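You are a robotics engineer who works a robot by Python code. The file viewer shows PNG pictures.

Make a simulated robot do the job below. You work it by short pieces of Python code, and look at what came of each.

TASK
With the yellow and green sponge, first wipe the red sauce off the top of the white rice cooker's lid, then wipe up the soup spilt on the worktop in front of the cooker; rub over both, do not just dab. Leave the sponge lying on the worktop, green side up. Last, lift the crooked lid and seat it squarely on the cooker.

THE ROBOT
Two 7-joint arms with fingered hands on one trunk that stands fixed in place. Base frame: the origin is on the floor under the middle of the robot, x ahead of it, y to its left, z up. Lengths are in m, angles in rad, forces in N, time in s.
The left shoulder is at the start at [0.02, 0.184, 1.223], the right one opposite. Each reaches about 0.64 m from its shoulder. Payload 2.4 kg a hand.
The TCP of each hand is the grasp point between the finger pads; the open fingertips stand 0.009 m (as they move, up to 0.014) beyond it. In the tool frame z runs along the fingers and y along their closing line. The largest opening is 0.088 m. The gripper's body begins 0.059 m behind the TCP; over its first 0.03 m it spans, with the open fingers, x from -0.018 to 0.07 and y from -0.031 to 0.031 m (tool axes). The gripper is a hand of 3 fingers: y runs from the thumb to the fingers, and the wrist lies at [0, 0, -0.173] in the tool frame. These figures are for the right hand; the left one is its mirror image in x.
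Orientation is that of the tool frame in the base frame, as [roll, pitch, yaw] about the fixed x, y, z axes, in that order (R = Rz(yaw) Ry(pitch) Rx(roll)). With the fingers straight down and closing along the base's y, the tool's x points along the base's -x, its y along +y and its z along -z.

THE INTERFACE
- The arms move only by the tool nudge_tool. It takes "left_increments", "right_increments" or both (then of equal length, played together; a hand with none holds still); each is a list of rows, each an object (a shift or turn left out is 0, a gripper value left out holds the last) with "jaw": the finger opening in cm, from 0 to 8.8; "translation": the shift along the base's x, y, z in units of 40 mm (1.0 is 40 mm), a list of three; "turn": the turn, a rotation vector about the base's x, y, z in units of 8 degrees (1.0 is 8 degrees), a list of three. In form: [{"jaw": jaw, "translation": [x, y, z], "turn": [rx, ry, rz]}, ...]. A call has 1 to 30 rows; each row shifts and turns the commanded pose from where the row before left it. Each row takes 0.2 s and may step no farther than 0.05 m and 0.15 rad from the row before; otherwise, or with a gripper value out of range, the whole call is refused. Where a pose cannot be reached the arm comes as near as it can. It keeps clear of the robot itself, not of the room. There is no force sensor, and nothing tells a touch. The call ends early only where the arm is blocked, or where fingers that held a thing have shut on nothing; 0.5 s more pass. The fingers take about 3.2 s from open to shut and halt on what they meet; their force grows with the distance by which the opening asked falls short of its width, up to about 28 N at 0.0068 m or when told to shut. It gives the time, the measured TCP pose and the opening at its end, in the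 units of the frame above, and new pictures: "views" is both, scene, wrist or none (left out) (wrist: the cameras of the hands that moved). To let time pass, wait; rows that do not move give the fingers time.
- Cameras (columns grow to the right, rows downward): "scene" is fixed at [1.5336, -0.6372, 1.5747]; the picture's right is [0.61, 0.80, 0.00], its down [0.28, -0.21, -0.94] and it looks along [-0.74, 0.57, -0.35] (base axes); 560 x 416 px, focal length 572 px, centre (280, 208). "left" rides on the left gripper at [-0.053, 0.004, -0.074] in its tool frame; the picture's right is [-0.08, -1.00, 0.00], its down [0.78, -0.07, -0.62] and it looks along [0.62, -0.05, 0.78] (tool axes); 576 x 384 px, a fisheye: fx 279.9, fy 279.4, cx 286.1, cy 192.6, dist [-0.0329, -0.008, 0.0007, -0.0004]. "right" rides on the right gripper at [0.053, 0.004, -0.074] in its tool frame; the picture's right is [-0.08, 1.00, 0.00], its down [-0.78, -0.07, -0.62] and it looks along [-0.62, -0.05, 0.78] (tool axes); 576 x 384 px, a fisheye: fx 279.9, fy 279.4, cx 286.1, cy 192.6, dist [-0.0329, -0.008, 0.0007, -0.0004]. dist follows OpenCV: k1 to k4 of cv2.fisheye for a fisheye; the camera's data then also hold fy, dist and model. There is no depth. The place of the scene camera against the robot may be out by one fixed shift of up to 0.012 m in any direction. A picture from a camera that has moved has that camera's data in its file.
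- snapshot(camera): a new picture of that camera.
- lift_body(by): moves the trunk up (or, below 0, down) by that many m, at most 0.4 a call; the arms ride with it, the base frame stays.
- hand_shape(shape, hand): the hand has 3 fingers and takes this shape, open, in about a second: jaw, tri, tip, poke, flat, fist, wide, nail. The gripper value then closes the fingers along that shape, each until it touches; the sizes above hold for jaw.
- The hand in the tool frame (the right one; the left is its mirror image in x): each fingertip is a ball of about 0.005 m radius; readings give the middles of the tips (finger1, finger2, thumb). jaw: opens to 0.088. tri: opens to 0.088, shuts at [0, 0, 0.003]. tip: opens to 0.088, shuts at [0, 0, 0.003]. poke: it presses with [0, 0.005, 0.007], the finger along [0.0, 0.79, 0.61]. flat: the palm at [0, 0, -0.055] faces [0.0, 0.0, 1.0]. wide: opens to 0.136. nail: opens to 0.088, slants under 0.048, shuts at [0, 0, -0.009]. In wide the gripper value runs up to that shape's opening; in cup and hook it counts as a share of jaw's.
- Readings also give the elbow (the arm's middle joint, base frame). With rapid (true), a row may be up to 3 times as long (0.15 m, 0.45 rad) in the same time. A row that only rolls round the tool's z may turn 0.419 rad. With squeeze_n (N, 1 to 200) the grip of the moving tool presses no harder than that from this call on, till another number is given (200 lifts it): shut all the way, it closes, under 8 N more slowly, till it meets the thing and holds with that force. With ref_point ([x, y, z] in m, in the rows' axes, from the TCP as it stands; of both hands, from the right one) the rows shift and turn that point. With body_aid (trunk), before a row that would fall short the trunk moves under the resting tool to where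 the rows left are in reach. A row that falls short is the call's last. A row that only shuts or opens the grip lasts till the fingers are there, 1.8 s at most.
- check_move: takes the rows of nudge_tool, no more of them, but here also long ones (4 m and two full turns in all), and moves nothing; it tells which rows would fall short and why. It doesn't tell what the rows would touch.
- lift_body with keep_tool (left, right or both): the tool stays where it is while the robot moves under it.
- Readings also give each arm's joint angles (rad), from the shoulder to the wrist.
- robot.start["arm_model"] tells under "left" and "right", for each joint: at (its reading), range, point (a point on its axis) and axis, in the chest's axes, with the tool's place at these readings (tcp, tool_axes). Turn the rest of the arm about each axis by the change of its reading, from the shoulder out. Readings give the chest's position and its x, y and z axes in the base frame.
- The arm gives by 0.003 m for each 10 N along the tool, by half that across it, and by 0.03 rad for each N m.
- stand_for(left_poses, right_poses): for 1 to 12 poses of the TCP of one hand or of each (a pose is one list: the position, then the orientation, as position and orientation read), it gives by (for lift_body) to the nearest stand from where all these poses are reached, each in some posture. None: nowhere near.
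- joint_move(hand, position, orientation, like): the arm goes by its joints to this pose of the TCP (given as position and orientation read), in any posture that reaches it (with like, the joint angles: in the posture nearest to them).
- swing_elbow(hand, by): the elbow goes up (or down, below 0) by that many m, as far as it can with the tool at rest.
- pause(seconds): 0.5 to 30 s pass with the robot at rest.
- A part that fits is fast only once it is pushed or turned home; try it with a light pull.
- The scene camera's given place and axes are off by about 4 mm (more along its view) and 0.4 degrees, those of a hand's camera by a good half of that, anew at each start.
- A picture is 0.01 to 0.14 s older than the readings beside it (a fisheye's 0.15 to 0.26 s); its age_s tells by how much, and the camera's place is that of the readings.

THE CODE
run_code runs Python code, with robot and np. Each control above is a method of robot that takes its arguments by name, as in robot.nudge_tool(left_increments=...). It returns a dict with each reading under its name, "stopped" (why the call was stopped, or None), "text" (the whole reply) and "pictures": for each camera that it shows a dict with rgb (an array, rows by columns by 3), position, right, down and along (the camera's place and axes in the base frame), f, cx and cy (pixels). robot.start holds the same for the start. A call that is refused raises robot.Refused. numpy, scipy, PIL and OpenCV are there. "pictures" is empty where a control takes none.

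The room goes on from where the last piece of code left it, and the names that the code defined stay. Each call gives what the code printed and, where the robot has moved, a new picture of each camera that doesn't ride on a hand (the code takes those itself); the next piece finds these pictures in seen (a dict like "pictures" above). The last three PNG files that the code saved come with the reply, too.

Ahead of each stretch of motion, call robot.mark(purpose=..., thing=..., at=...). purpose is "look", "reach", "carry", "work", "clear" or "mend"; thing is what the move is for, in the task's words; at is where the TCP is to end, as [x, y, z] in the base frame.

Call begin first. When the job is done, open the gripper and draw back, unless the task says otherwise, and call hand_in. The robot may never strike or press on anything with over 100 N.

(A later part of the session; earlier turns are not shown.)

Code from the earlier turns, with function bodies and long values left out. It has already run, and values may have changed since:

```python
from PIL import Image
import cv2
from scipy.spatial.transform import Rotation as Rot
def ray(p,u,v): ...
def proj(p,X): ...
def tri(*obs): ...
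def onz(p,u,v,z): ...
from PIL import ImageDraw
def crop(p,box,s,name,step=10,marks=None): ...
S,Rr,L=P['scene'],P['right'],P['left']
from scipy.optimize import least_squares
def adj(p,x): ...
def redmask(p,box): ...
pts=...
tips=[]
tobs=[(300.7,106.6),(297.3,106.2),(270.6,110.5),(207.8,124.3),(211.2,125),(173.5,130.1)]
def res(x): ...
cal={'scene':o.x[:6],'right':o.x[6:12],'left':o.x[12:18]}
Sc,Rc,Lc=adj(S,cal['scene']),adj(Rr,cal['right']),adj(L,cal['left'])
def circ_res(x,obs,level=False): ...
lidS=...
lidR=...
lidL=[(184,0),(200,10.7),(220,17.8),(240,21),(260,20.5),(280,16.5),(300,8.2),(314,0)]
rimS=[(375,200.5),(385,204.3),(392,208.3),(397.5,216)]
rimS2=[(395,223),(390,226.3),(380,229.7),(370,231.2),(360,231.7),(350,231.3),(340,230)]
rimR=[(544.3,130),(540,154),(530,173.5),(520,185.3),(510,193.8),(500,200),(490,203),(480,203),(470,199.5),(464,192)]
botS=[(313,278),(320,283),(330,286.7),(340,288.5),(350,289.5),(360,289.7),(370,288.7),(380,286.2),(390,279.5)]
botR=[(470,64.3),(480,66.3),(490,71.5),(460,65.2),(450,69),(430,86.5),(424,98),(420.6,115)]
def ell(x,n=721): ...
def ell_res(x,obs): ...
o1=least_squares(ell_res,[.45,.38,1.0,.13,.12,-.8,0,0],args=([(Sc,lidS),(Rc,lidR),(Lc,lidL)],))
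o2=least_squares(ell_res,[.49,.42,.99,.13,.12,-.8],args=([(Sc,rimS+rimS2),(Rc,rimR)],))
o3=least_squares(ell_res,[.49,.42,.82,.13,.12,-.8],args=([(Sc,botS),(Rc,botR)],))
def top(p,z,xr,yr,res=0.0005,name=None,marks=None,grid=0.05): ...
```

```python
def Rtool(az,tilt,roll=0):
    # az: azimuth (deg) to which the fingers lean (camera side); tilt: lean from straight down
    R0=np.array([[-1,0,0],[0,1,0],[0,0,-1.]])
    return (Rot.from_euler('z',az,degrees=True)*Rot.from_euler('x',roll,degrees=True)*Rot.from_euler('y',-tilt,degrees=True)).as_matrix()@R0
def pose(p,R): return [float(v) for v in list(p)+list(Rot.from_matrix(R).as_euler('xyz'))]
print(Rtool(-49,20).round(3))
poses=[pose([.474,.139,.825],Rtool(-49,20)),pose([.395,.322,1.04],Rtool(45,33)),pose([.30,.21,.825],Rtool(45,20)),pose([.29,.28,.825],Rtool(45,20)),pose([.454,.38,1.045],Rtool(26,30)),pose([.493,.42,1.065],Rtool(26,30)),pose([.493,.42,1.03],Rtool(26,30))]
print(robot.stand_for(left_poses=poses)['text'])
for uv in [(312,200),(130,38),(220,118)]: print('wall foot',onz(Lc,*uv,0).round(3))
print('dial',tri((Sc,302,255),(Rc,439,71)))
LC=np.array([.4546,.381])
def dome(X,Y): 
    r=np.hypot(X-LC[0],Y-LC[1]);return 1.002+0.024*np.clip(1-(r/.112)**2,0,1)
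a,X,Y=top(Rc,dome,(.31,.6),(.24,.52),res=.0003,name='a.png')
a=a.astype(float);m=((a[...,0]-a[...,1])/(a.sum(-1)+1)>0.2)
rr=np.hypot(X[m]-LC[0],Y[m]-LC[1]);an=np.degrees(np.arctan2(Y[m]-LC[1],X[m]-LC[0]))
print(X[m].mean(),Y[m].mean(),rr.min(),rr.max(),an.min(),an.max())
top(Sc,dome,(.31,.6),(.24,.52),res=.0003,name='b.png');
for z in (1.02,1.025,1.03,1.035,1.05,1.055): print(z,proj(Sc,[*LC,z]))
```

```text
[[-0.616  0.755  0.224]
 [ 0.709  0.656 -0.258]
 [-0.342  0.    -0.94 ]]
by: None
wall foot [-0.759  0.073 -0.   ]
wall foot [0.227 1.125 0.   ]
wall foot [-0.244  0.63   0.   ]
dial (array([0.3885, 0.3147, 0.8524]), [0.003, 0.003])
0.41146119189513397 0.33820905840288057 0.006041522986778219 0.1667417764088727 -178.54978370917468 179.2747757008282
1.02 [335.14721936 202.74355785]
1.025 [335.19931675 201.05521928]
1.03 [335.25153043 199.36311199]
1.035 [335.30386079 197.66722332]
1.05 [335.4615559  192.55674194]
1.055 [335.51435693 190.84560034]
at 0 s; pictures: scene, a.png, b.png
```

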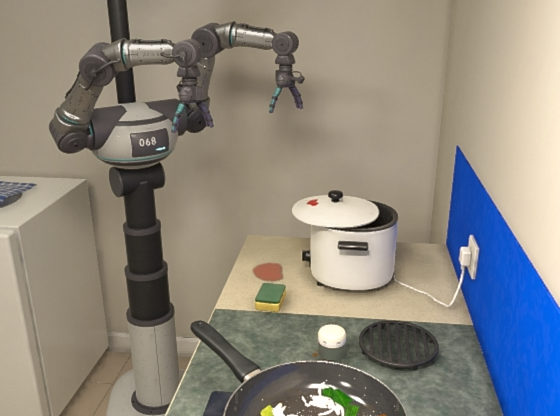

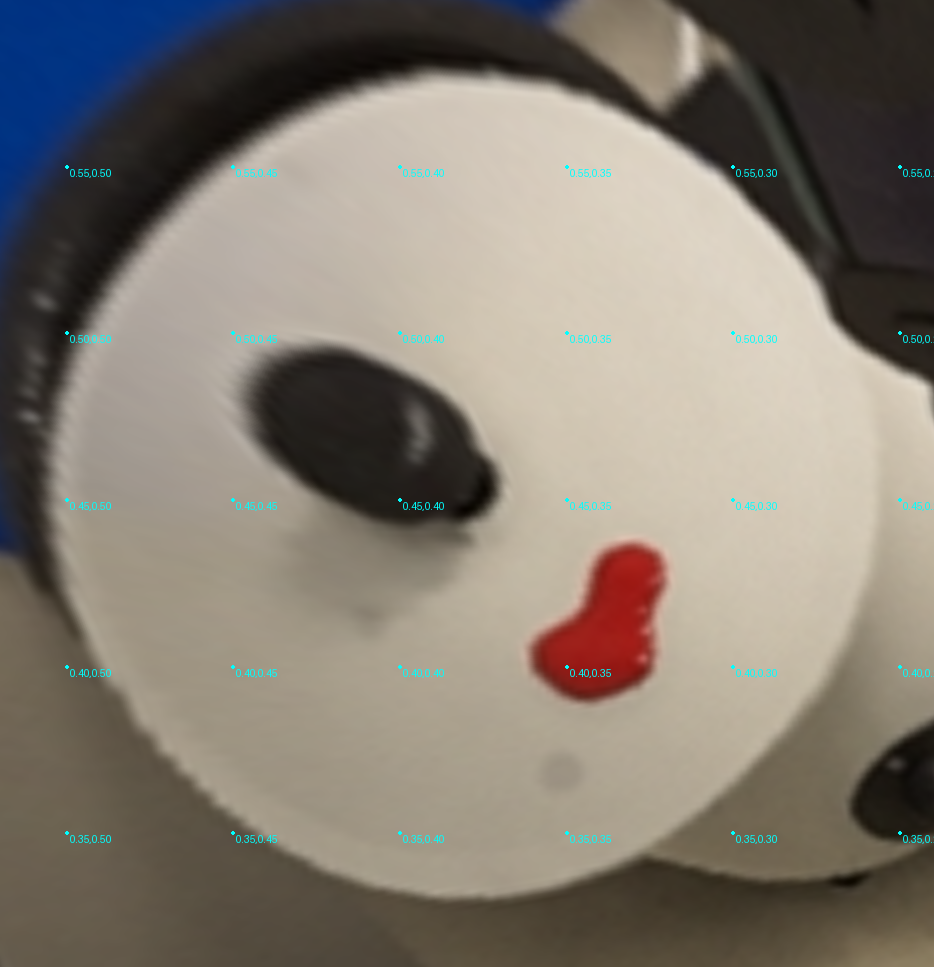

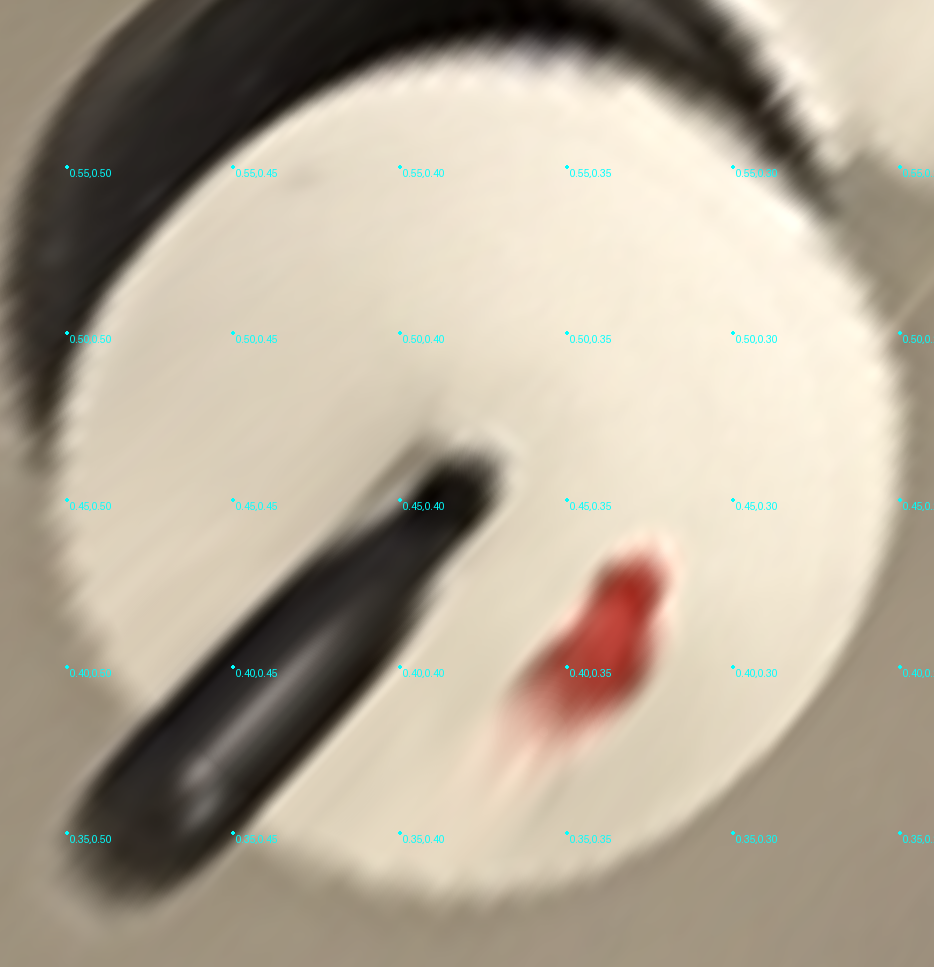

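```python
for p in poses: print(np.round(p,3),robot.stand_for(left_poses=[p])['text'])
for t in (30,35,40,45,50):
    print(t,robot.stand_for(left_poses=[pose([.493,.42,1.065],Rtool(26,t)),pose([.493,.42,1.03],Rtool(26,t))])['text'])
for t in (0,10,15,20,25):
    print('sponge',t,robot.stand_for(left_poses=[pose([.47,.143,.825],Rtool(-49,t))])['text'])
print(robot.stand_for(left_poses=poses[:5])['text'])
```

```text
[0.474 0.139 0.825 3.142 0.349 2.286] by: -0.2
[ 0.395  0.322  1.04  -3.142  0.576 -2.356] by: 0.0
[ 0.3    0.21   0.825 -3.142  0.349 -2.356] by: 0.0
[ 0.29   0.28   0.825 -3.142  0.349 -2.356] by: 0.0
[ 0.454  0.38   1.045  3.142  0.524 -2.688] by: 0.0
[ 0.493  0.42   1.065  3.142  0.524 -2.688] by: None
[ 0.493  0.42   1.03   3.142  0.524 -2.688] by: None
30 by: None
35 by: 0.0
40 by: 0.0
45 by: 0.0
50 by: -0.1
sponge 0 by: None
sponge 10 by: -0.2
sponge 15 by: -0.2
sponge 20 by: -0.2
sponge 25 by: -0.2
by: -0.1
at 0 s; pictures: scene
```

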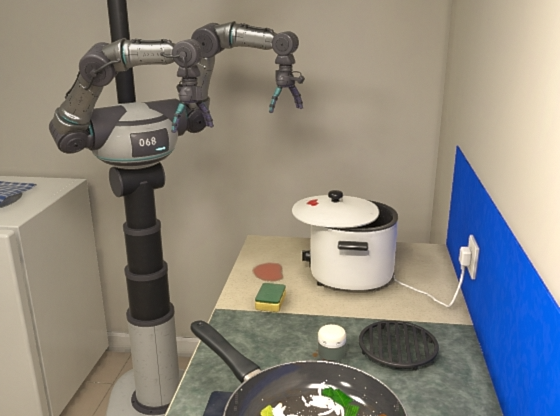

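```python
from scipy.spatial.transform import Slerp
from scipy.interpolate import PchipInterpolator
from math import comb
def meas(r): return np.array(r['left_position']),Rot.from_euler('xyz',r['left_orientation']).as_matrix()
def mkrows(path,p0,R0):
    rows=[]
    for it in path:
        p,R=np.array(it[0],float),it[1]
        row={'translation':[float(v) for v in (p-p0)/.04],'turn':[float(v) for v in np.degrees(Rot.from_matrix(R@R0.T).as_rotvec())/8]}
        if len(it)>2 and it[2] is not None: row['jaw']=float(it[2])
        rows.append(row);p0,R0=p,R
    return rows
def bez(ctrl,R1,n,jaw=None,p0=None,R0=None,rot=(0,1)):
    p0=cp if p0 is None else p0;R0=cR if R0 is None else R0
    C=np.array([p0]+[np.array(c,float) for c in ctrl]);k=len(C)-1;sl=Slerp([0,1],Rot.from_matrix([R0,R1]));out=[]
    for i in range(1,n+1):
        t=i/n;s=.35*t+.65*(3*t*t-2*t**3)
        p=sum(comb(k,j)*s**j*(1-s)**(k-j)*C[j] for j in range(k+1))
        out.append((p,sl(np.clip((s-rot[0])/(rot[1]-rot[0]),0,1)).as_matrix(),jaw))
    return out
LOG=[]
def show(r):
    p,R=meas(r)
    print('t',r['time_s'],'stopped',r['stopped'],'pos',p,'err mm',((p-cp)*1000).round(1),'rot err deg',np.degrees(Rot.from_matrix(R@cR.T).as_rotvec()).round(2),'open',r['left_opening'])
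    print(' q',r['left_joint angles'],'elbow',r['left_elbow'],'chest',r['chest position'],'tips',r['left_fingertips'])
def go(path,views='wrist',name='w.png',**kw):
    global cp,cR,last
    r=robot.nudge_tool(left_increments=mkrows(path,cp,cR),views=views,**kw)
    cp,cR=np.array(path[-1][0],float),path[-1][1];last=r;LOG.append(r);show(r)
    if r['stopped']: print(r['text'])
    if 'left' in r['pictures'] and name:
        im=Image.fromarray(r['pictures']['left']['rgb']);im.resize((1152,768),Image.LANCZOS).save(name)
    return r
def chk(path):
    t=robot.check_move(left_increments=mkrows(path,cp,cR));print(t['text']);return t
robot.mark(purpose='reach',thing='yellow and green sponge',at=[0.474,0.139,0.826])
r=robot.lift_body(by=-0.13)
cp,cR=meas(r);show(r)
path=bez([[.36,.19,1.13],[.45,.145,1.06],[.466,.141,.905]],Rtool(-49,20),14,rot=(0,.9))
t=chk(path);print({k:v for k,v in t.items() if k!='text'})
```

```text
t 2.2 stopped None pos [0.2954 0.331  1.1391] err mm [0. 0. 0.] rot err deg [0. 0. 0.] open 0.0879
 q [2.843, 0.028, -0.604, 1.436, 0.147, -1.443, 0.963] elbow [0.1092, 0.2062, 1.3146] chest [-0.0004, -0.0014, 1.093] tips [[-0.0083, 0.0486, 0.0025], [0.0084, 0.0491, 0.0037], [-0.0002, -0.0498, 0.003]]
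every row is in reach
left fingertips at the last pose, as now bent (base frame): [[0.508, 0.166, 0.904], [0.498, 0.177, 0.899], [0.429, 0.106, 0.901]]
{'stopped': None, 'every row is in reach': '', 'left fingertips at the last pose, as now bent (base frame)': [[0.508, 0.166, 0.904], [0.498, 0.177, 0.899], [0.429, 0.106, 0.901]], 'pictures': {}}
at 2 s; pictures: scene
```

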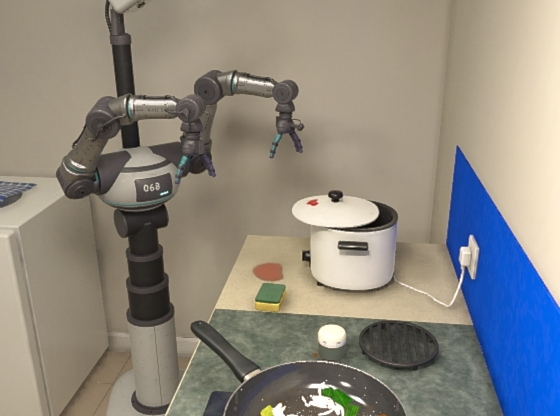

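```python
P1={c:robot.snapshot(camera=c)['pictures'][c] for c in ['left','right','scene']};r1=r
Image.fromarray(P1['right']['rgb']).resize((1152,768),Image.LANCZOS).save('a.png')
for p,R,_ in path: print(p.round(3),round(np.hypot(*(p[:2]-LC)),3),(p-0.173*R[:,2]).round(3))
r2=go(path);L2=r2['pictures']['left']
```

```text
[0.302 0.317 1.138] 0.165 [0.3   0.318 1.311]
[0.313 0.297 1.135] 0.165 [0.307 0.299 1.308]
[0.326 0.273 1.131] 0.168 [0.317 0.278 1.303]
[0.343 0.249 1.123] 0.173 [0.329 0.257 1.295]
[0.361 0.225 1.112] 0.182 [0.343 0.237 1.283]
[0.38  0.203 1.096] 0.193 [0.357 0.219 1.267]
[0.399 0.185 1.077] 0.204 [0.372 0.206 1.246]
[0.417 0.17  1.053] 0.215 [0.386 0.196 1.222]
[0.432 0.159 1.027] 0.223 [0.398 0.19  1.194]
[0.445 0.151 0.998] 0.23 [0.409 0.187 1.164]
[0.454 0.146 0.97 ] 0.235 [0.416 0.187 1.133]
[0.46  0.143 0.943] 0.238 [0.421 0.188 1.106]
[0.464 0.142 0.921] 0.24 [0.425 0.186 1.083]
[0.466 0.141 0.905] 0.24 [0.427 0.186 1.068]
t 5.5 stopped None pos [0.4633 0.1403 0.9036] err mm [-2.7 -0.7 -1.4] rot err deg [ 0.04 -0.3   0.07] open 0.0879
 q [2.098, 0.026, 0.037, 1.239, 0.36, -0.656, 0.445] elbow [0.2392, 0.193, 1.19] chest [-0.0003, -0.0014, 1.0929] tips [[-0.0083, 0.0486, 0.0025], [0.0084, 0.0491, 0.0037], [-0.0002, -0.0498, 0.003]]
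at 5 s; pictures: scene, a.png, w.png
```

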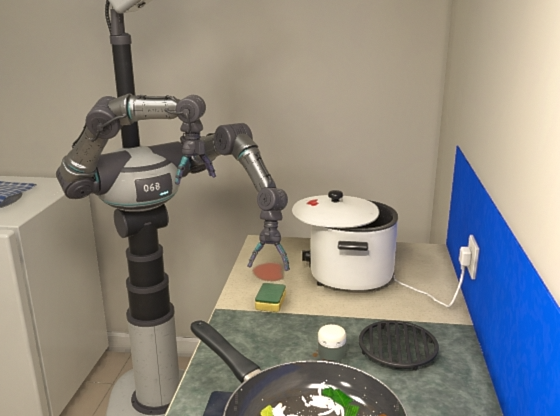

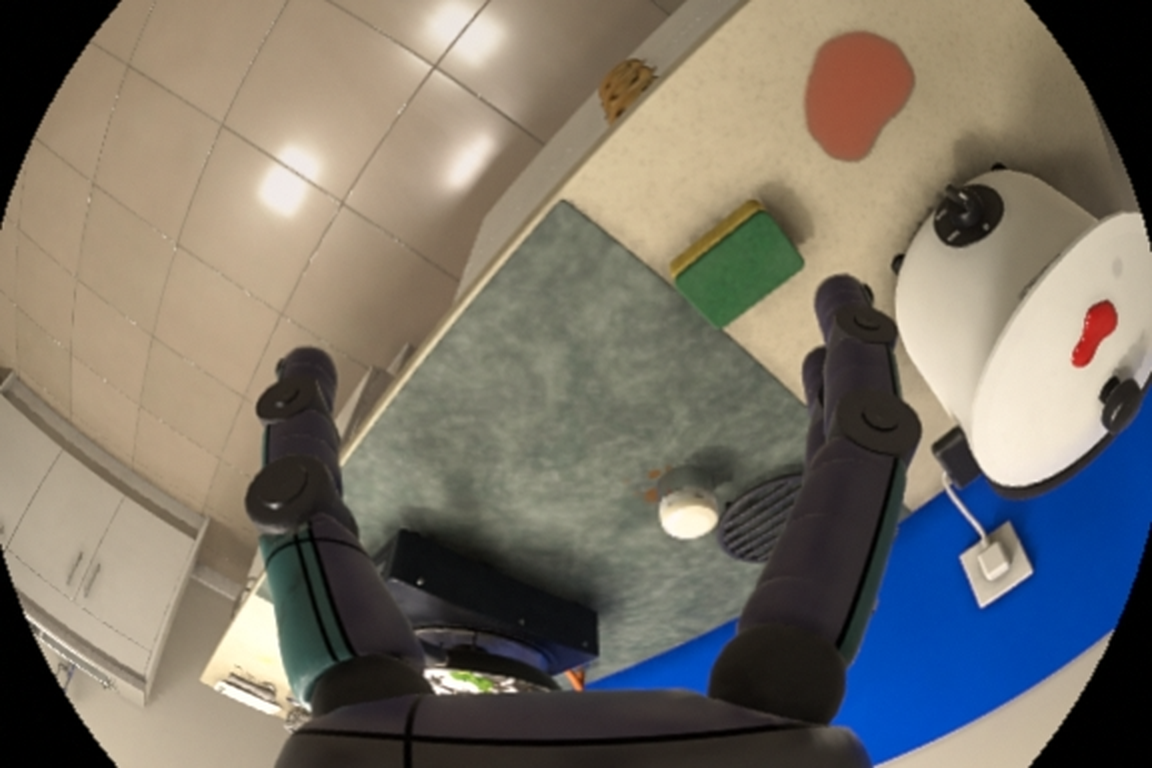

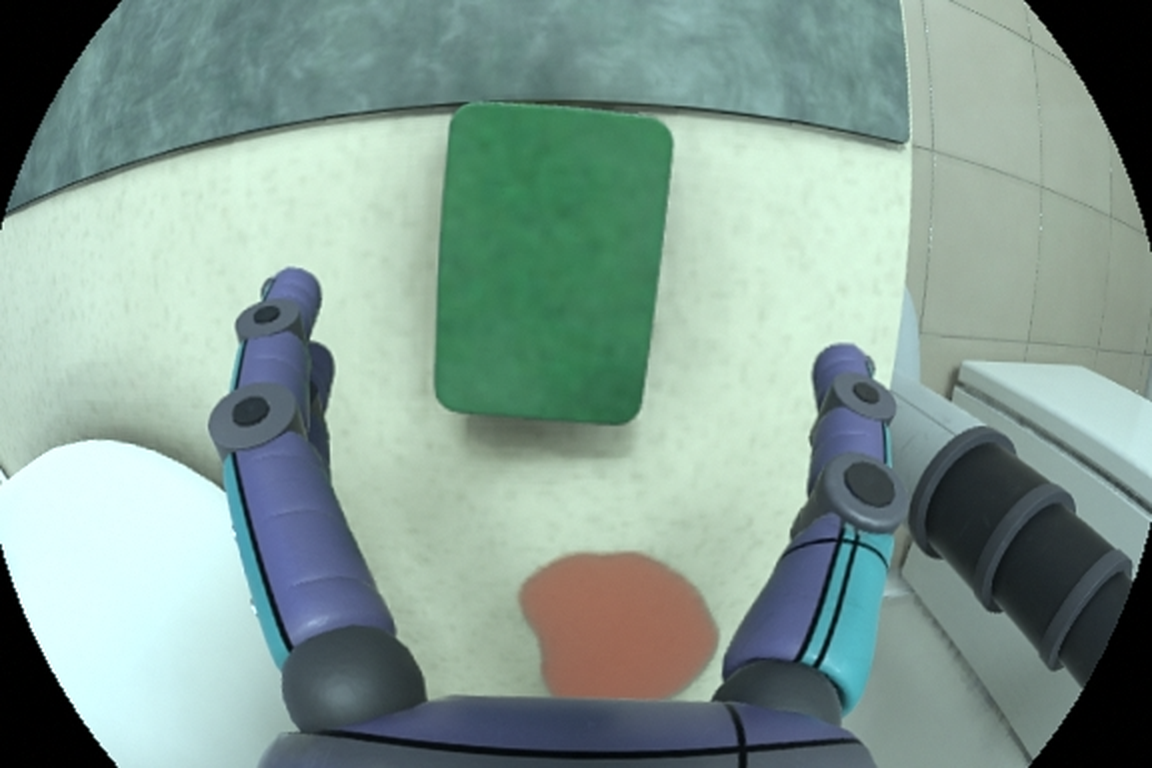

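```python
rr_=robot.snapshot(camera='left');print(rr_['text']);L2b=rr_['pictures']['left'];print(L2['position'],L2b['position'])
from skimage import measure
```

```text
taken
[0.4832 0.1245 0.9915] [0.4832 0.1245 0.9915]
Traceback (most recent call last):
  File "code13", line 3, in <module>
    from skimage import measure
ModuleNotFoundError: No module named 'skimage'
at 5 s; pictures: none, as the robot has not moved
```

```python
def contour(p,seed,kind,up=4,frac=0.5):
    a=cv2.GaussianBlur(p['rgb'].astype(np.float32),(0,0),0.7)
    f=(a[...,0]-a[...,1]) if kind=='red' else (a[...,1]-(a[...,0]))
    F=cv2.resize(f,None,fx=up,fy=up,interpolation=cv2.INTER_CUBIC)
    u,v=int(seed[0]),int(seed[1]);vin=np.median(f[max(v-2,0):v+3,u-2:u+3]);vout=seed[2] if len(seed)>2 else 0
    for it in range(2):
        m=(F>vout+(vin-vout)*frac).astype(np.uint8);n,lab=cv2.connectedComponents(m);m=(lab==lab[v*up,u*up]).astype(np.uint8)
        ring=cv2.dilate(m,np.ones((12*up,12*up)))&~cv2.dilate(m,np.ones((6*up,6*up)));vout=np.median(F[ring>0])
    c=max(cv2.findContours(m,cv2.RETR_EXTERNAL,cv2.CHAIN_APPROX_NONE)[0],key=len)[:,0].astype(float)
    return (c+.5)/up-.5
R1=P1['right'];L1=P1['left']
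views={'S':(S,'scene'),'R':(Rr,'right'),'L':(L,'left'),'R1':(R1,'right'),'L1':(L1,'left'),'L2':(L2,'left')}
soupC={}
for k,(p,c) in views.items():
    uv=proj(adj(p,cal[c]),[.32,.24,.803]);print(k,uv)
    if 2<uv[1]<380:
        cc=contour(p,uv,'red');cc=cc[cc[:,1]>2]
        if k=='L2': cc=cc[cc[:,1]<344]
        soupC[k]=cc
import matplotlib
```

```text
S [266.69082578 269.66201939]
R [398.79572902  31.23429726]
L [334.60379861  27.83719418]
R1 [429.03047294  41.3092079 ]
L1 [348.67639528  34.43381768]
L2 [313.09038045 325.87806434]
Traceback (most recent call last):
  File "code14", line 21, in <module>
    import matplotlib
ModuleNotFoundError: No module named 'matplotlib'
at 5 s; pictures: none, as the robot has not moved
```

```python
def rays(p,uv):
    uv=np.asarray(uv,float)
    if p.get('model')=='fisheye':
        x=(uv[:,0]-p['cx'])/p['f'];y=(uv[:,1]-p['cy'])/p['fy'];td=np.hypot(x,y);k=p['dist'];t=td.copy()
        for i in range(6): t=t-(t*(1+k[0]*t**2+k[1]*t**4+k[2]*t**6+k[3]*t**8)-td)/(1+3*k[0]*t**2+5*k[1]*t**4+7*k[2]*t**6+9*k[3]*t**8)
        s=np.sin(t)/np.maximum(td,1e-9);d=np.stack([x*s,y*s,np.cos(t)],1)
    else:
        d=np.stack([(uv[:,0]-p['cx'])/p['f'],(uv[:,1]-p['cy'])/p['f'],np.ones(len(uv))],1);d/=np.linalg.norm(d,axis=1)[:,None]
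    return d@np.stack([p['right'],p['down'],p['along']])
def onzs(p,uv,z):
    d=rays(p,uv);return p['position']+d*((z-p['position'][2])/d[:,2])[:,None]
def sub(c,n): return c[np.linspace(0,len(c)-1,n).astype(int)]
spC={}
for k in ['R','R1','L2','S']:
    p,c=views[k];spC[k]=contour(p,proj(adj(p,cal[c]),[.474,.139,.831]),'green')
    X=onzs(adj(p,cal[c]),spC[k],.831);print(k,cv2.minAreaRect((X[:,:2]*1000).astype(np.float32)))
def sdf_rr(X,s):
    d=X[:,:2]-s[:2];c,sn=np.cos(s[3]),np.sin(s[3]);u=np.abs(d@[c,sn])-s[4]+s[6];v=np.abs(d@[-sn,c])-s[5]+s[6]
    return np.hypot(np.maximum(u,0),np.maximum(v,0))+np.minimum(np.maximum(u,v),0)-s[6]
vk=list(views);ci={'scene':0,'right':1,'left':2}
pts2={k:v for k,v in pts.items() if k not in('soup','s1','s2','s3','s4')}
pts2['seam']=pts['seam']+[('R1',281.3,99.5),('L2',454.5,70.5)]
names=list(pts2)
def cams(x): return {k:adj(adj(views[k][0],x[6*ci[views[k][1]]:6*ci[views[k][1]]+6]),x[18+6*i:24+6*i]) for i,k in enumerate(vk)}
n0=18+6*len(vk)
def res(x):
    C=cams(x);zt=x[n0];sp=x[n0+1:n0+8];fo=x[n0+8:n0+21];X=x[n0+21:].reshape(-1,3);r=[]
    for k,cc in soupC.items():
        Q=onzs(C[k],sub(cc,24),zt);d=Q[:,:2]-[.328,.24];a=np.arctan2(d[:,1],d[:,0])
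        mod=fo[0]+sum(fo[2*j-1]*np.cos(j*a)+fo[2*j]*np.sin(j*a) for j in range(1,7))
        r+=list((np.hypot(*d.T)-mod)/(.004 if k=='S' else .0015))
    for k,cc in spC.items():
        r+=list(sdf_rr(onzs(C[k],sub(cc,32),sp[2]),sp)/{'S':.006,'L2':.0006}.get(k,.002))
    for n,Xi in zip(names,X):
        for c,u,v in pts2[n]: r+=list((proj(C[c],Xi)-[u,v])/0.7)
    for t,o in zip(tips,tobs): r+=list((proj(C['S'],t)-o)/0.6)
    r+=list(x[:3]/[.007,.007,.01])+list(x[3:6]/.006)
    for i in (1,2): r+=list(x[6*i:6*i+3]/.0025)+list(x[6*i+3:6*i+6]/.004)
    for i in range(len(vk)): r+=list(x[18+6*i:21+6*i]/.0007)+list(x[21+6*i:24+6*i]/.0015)
    r+=[(X[0,2]-zt)/.001]
    return np.array(r)
x0=np.r_[cal['scene'],cal['right'],cal['left'],np.zeros(6*len(vk))];C=cams(x0)
x0=np.r_[x0,.803,[.474,.139,.831,-.855,.045,.03,.006],[.05]+[0]*12,np.concatenate([tri(*[(C[c],u,v) for c,u,v in pts2[n]])[0] for n in names])]
o=least_squares(res,x0,loss='soft_l1',x_scale=1e-3);x=o.x
sd=np.sqrt(np.diag(np.linalg.inv(o.jac.T@o.jac)))
print(x[:18].reshape(3,6).round(4),o.cost);print('top',x[n0],sd[n0],'sponge',x[n0+1:n0+8].round(4),sd[n0+1:n0+8].round(4))
for n,X in zip(names,x[n0+21:].reshape(-1,3)):print(n,X.round(4))
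```

```text
R ((474.994384765625, 137.79513549804688), (64.01325988769531, 97.41754150390625), 40.15228271484375)
R1 ((475.2043762207031, 136.87533569335938), (64.97188568115234, 97.22467041015625), 40.0811882019043)
L2 ((471.80126953125, 138.49136352539062), (63.808509826660156, 93.42156219482422), 40.14500427246094)
S ((475.95428466796875, 136.3680419921875), (63.353424072265625, 102.24363708496094), 40.51652526855469)
[[-0.0028  0.0074 -0.012  -0.0041  0.0029  0.0071]
 [ 0.001  -0.0001 -0.0014 -0.0018  0.0069 -0.0005]
 [ 0.0005 -0.0003 -0.0002 -0.0037 -0.0003  0.0001]] 37.473818213142316
top 0.800224930308759 0.002102900745810133 sponge [ 0.4726  0.1385  0.8296 -0.8688  0.0472  0.032   0.0078] [0.0015 0.0015 0.002  0.0059 0.0004 0.0003 0.0011]
corner [0.0667 0.3443 0.8003]
seam [0.4143 0.0031 0.8044]
knob [0.4519 0.3815 1.0446]
sauce [0.4081 0.3382 1.0183]
shk [0.7434 0.1071 0.8599]
sockTL [0.7818 0.5457 0.9921]
sockTR [0.8413 0.4874 0.9943]
panhole [ 0.7191 -0.2072  0.9916]
at 5 s; pictures: none, as the robot has not moved
```

```python
cal={'scene':x[:6],'right':x[6:12],'left':x[12:18]};Sc=adj(S,cal['scene']);xBA=x.copy()
ZT=0.800
cp=0.4*cp+0.6*meas(r2)[0]
Rg=Rtool(-49.8,20)
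robot.mark(purpose='reach',thing='yellow and green sponge',at=[0.475,0.1355,0.823])
path=bez([[.474,.136,.87],[.475,.1355,.823]],Rg,6,jaw=8.2)
path+=[(path[-1][0],Rg,5.0)]
r3=go(path,squeeze_n=20);L3=r3['pictures']['left']
R3=robot.snapshot(camera='right')['pictures']['right'];crop(R3,(300,60,460,200),6,'a.png',step=50)
S3=robot.snapshot(camera='scene')['pictures']['scene'];crop(S3,(230,230,330,320),8,'b.png',step=50)
```

```text
t 8.6 stopped None pos [0.4759 0.1343 0.8218] err mm [ 0.9 -1.2 -1.2] rot err deg [ 0.12 -0.22 -0.05] open 0.0305
 q [1.784, 0.019, 0.063, 0.977, 0.358, -0.609, 0.414] elbow [0.2596, 0.1897, 1.1155] chest [-0.0003, -0.0014, 1.0929] tips [[-0.0084, 0.0172, 0.0014], [0.008, 0.0185, 0.0022], [-0.0004, -0.0209, 0.002]]
at 9 s; pictures: scene, w.png, a.png, b.png
```

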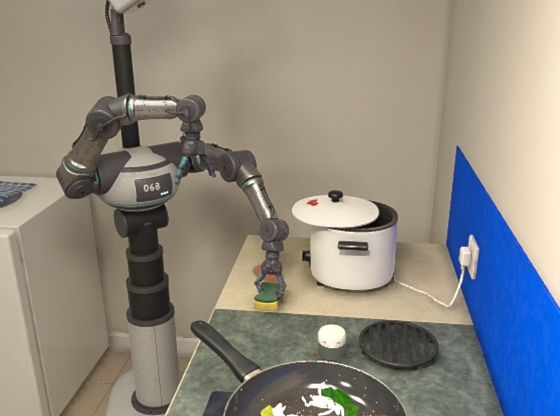

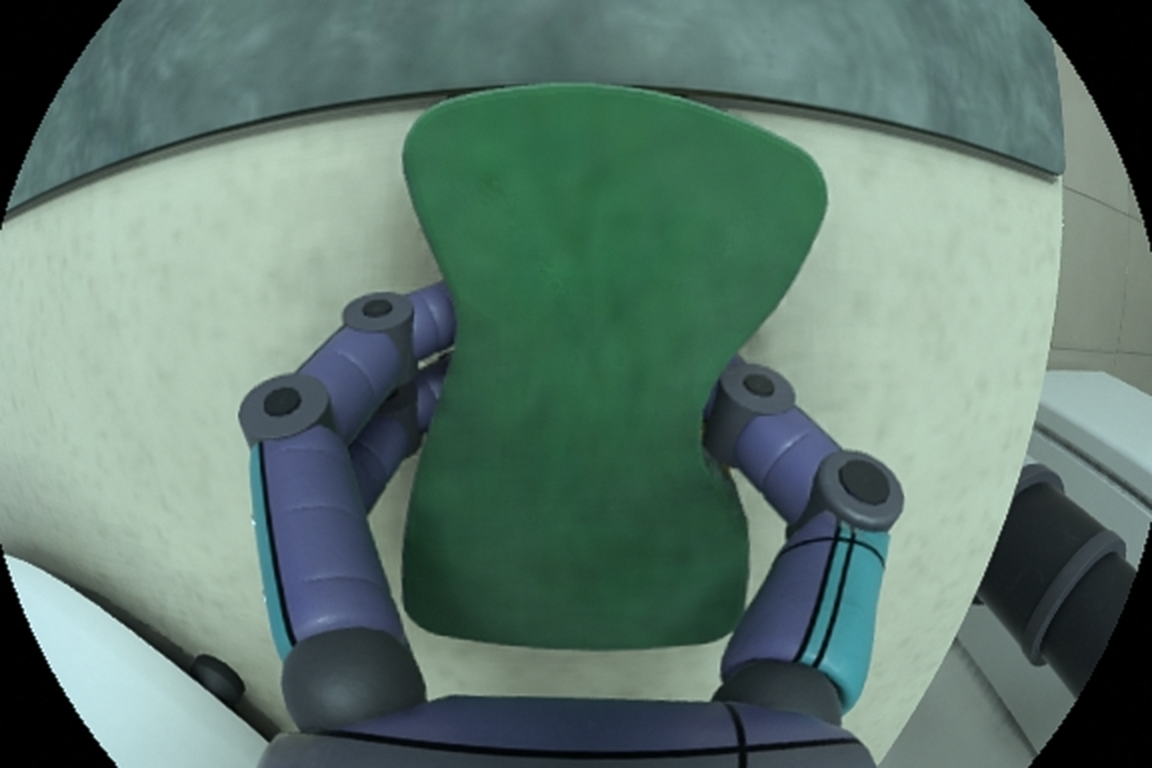

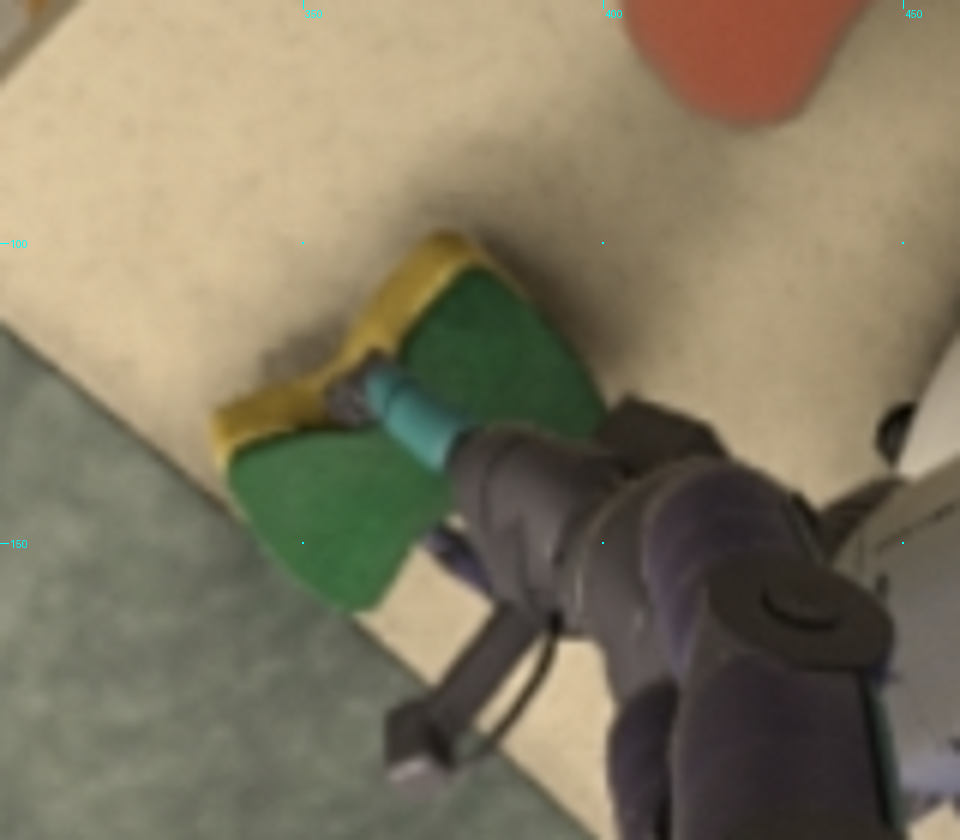

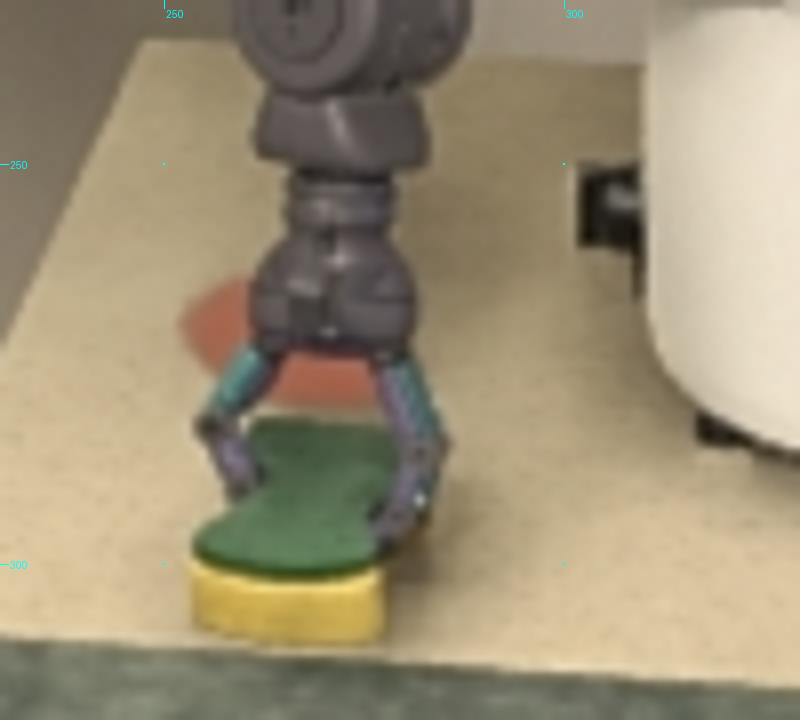

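```python
def A(p,c): return adj(p,cal[c])
ims=[]
for z in (.830,.834):
    row=[]
    c3=contour(L3,(290,130),'green',frac=.45);Q=onzs(A(L3,'left'),sub(c3,150),z)
    for p,c in [(L3,'left'),(R3,'right'),(S3,'scene')]:
        top(A(p,c),z,(.40,.55),(.06,.21),res=.0004,name='t.png',marks=Q);row.append(np.array(Image.open('t.png')))
    ims.append(np.hstack(row))
Image.fromarray(np.vstack(ims)).save('t.png')
```

```text
at 9 s; pictures: t.png
```

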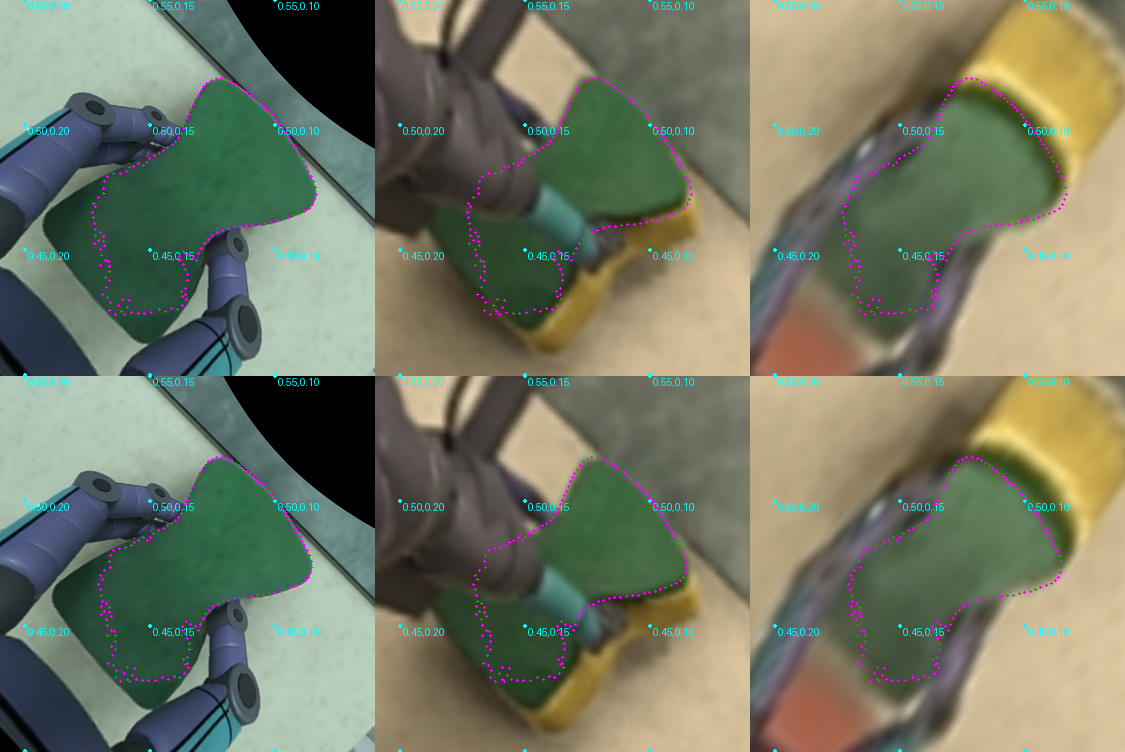

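```python
LC=np.array([.4526,.382]);AZ=44.6;SL=13.
er=np.array([np.cos(np.radians(AZ)),np.sin(np.radians(AZ)),0]);et=np.array([-er[1],er[0],0]);ez=np.array([0,0,1.])
nl=ez*np.cos(np.radians(SL))-er*np.sin(np.radians(SL));eu=np.cross(et,nl)
SC=np.array([.409,.339,1.017])
def lidp(u,t,h): return SC+eu*u+et*t+nl*(h+.019)
Rl=Rtool(AZ,20+SL);tgt=lidp(-.014,0,.025);print(eu,tgt)
path=bez([[.472,.14,.96],[.42,.19,1.12],[.385,.30,1.11],tgt],Rl,17,rot=(.12,.95))
for p,R,_ in path: print(p.round(3),round(np.hypot(*(p[:2]-LC)),3),(p-0.173*R[:,2]).round(3))
t=chk(path)
if 'every row is in reach' in t['text']:
    robot.mark(purpose='carry',thing="sponge to the red sauce on the rice cooker's lid",at=[float(v) for v in tgt])
    r4=go(path);L4=r4['pictures']['left']
    R4=robot.snapshot(camera='right')['pictures']['right'];crop(R4,(456,70,576,260),5,'a.png',step=50)
    S4=robot.snapshot(camera='scene')['pictures']['scene'];crop(S4,(270,140,405,240),8,'b.png',step=50)
```

```text
[0.69377686 0.68415692 0.22495105] [0.3922396  0.322472   1.05672297]
[0.474 0.136 0.838] 0.247 [0.436 0.181 1.   ]
[0.473 0.138 0.86 ] 0.245 [0.435 0.183 1.022]
[0.47  0.141 0.887] 0.241 [0.432 0.186 1.049]
[0.465 0.147 0.918] 0.235 [0.42  0.188 1.08 ]
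[0.459 0.156 0.952] 0.226 [0.405 0.19  1.113]
[0.451 0.167 0.986] 0.215 [0.389 0.194 1.145]
[0.441 0.182 1.017] 0.2 [0.373 0.2   1.175]
[0.431 0.2   1.044] 0.183 [0.357 0.207 1.2  ]
[0.421 0.22  1.065] 0.165 [0.343 0.215 1.219]
[0.412 0.24  1.079] 0.147 [0.332 0.224 1.231]
[0.404 0.26  1.086] 0.131 [0.324 0.232 1.237]
[0.398 0.279 1.087] 0.117 [0.32  0.239 1.236]
[0.394 0.294 1.084] 0.106 [0.319 0.245 1.231]
[0.392 0.306 1.077] 0.097 [0.32  0.249 1.224]
[0.391 0.314 1.07 ] 0.091 [0.323 0.25  1.215]
[0.392 0.32  1.062] 0.087 [0.325 0.254 1.207]
[0.392 0.322 1.057] 0.085 [0.325 0.256 1.202]
every row is in reach
left fingertips at the last pose, as now bent (base frame): [[0.387, 0.339, 1.059], [0.377, 0.33, 1.051], [0.409, 0.307, 1.055]]
Traceback (most recent call last):
  File "code18", line 13, in <module>
    r4=go(path);L4=r4['pictures']['left']
  File "code11", line 29, in go
    r=robot.nudge_tool(left_increments=mkrows(path,cp,cR),views=views,**kw)
Refused: row 8 steps farther than a row can; nothing moved
at 9 s; pictures: scene
```

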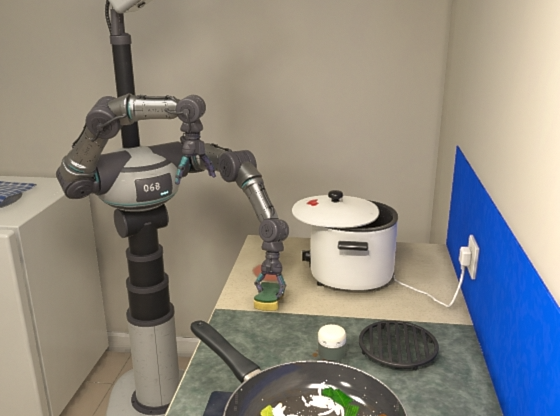

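```python
path=bez([[.472,.14,.96],[.42,.19,1.12],[.385,.30,1.11],tgt],Rl,20,rot=(.1,.97))
robot.mark(purpose='carry',thing="sponge to the red sauce on the rice cooker's lid",at=[float(v) for v in tgt])
r4=go(path);L4=r4['pictures']['left']
def look():
    Rp=robot.snapshot(camera='right')['pictures']['right'];crop(Rp,(456,70,576,260),5,'a.png',step=50)
    Sp=robot.snapshot(camera='scene')['pictures']['scene'];crop(Sp,(270,140,405,240),8,'b.png',step=50)
    return Rp,Sp
R4,S4=look()
```

```text
t 13.0 stopped None pos [0.3941 0.3214 1.0566] err mm [ 1.9 -1.1 -0.1] rot err deg [0.06 0.05 0.29] open 0.0391
 q [2.59, -0.297, -0.604, 1.765, 0.52, -0.539, 1.691] elbow [0.1621, 0.1319, 1.28] chest [-0.0004, -0.0012, 1.0926] tips [[-0.0073, 0.0204, 0.0047], [0.0087, 0.0215, 0.004], [0.0002, -0.0295, 0.0023]]
at 13 s; pictures: scene, w.png, a.png, b.png
```

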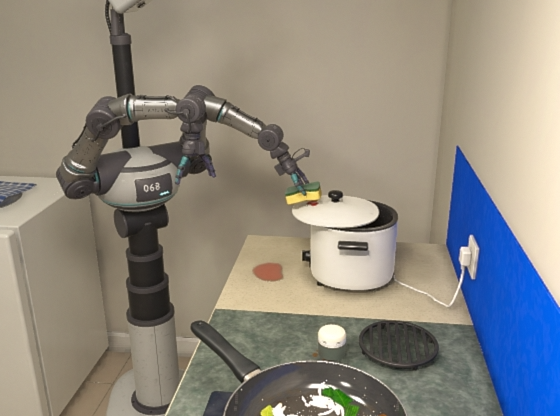

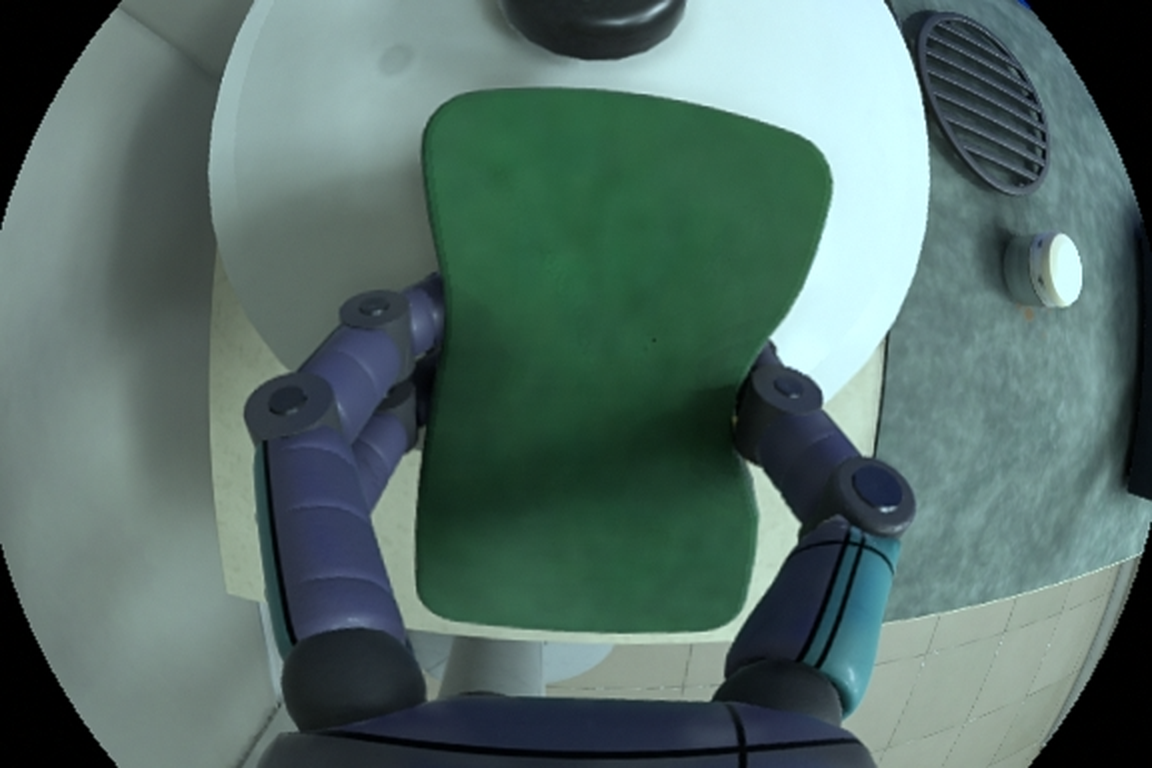

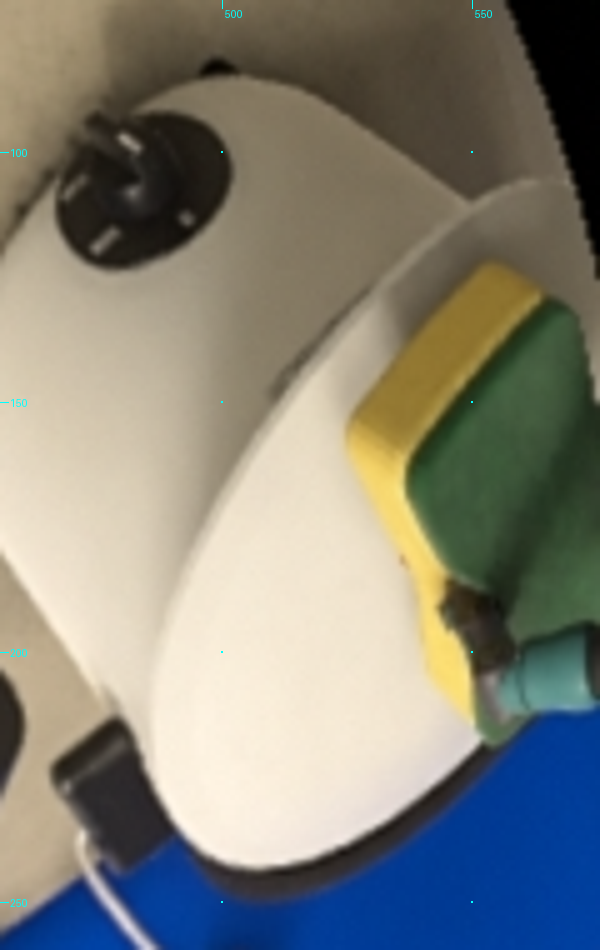

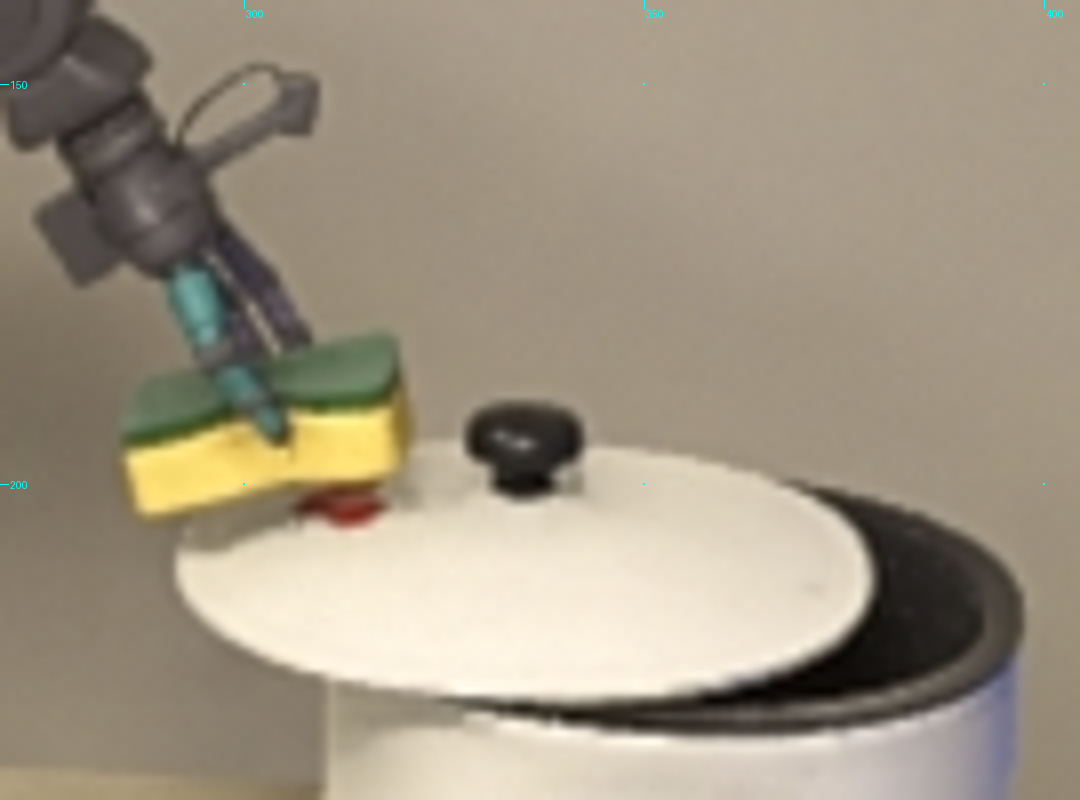

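```python
def loc(X): d=np.asarray(X)-SC;return np.stack([d@eu,d@et,d@nl],-1)
# sauce centroid in three views
ob=[]
for p,c in [(S,'scene'),(Rr,'right'),(R1,'right')]:
    cc=contour(p,proj(A(p,c),[.403,.342,1.017]),'red');M=cv2.moments(cc.astype(np.float32));ob.append((A(p,c),M['m10']/M['m00'],M['m01']/M['m00']))
for o_ in (ob,ob[::2],ob[:2]):
    X,e=tri(*o_);print('sauce',X,e,loc(X).round(4))
crop(S4,(278,172,348,215),14,'a.png',step=5)
crop(R4,(510,110,576,230),8,'b.png',step=10)
crop(L4,(90,0,480,330),3,'c.png',step=20)
```

```text
sauce [0.4095 0.336  1.0188] [0.0002, 0.0006, 0.0007] [-0.0013 -0.0025  0.0021]
sauce [0.4098 0.3356 1.0188] [0.0003, 0.0003] [-0.0014 -0.003   0.0022]
sauce [0.4091 0.3364 1.0189] [0.0002, 0.0002] [-0.0013 -0.0019  0.0022]
at 13 s; pictures: a.png, b.png, c.png
```

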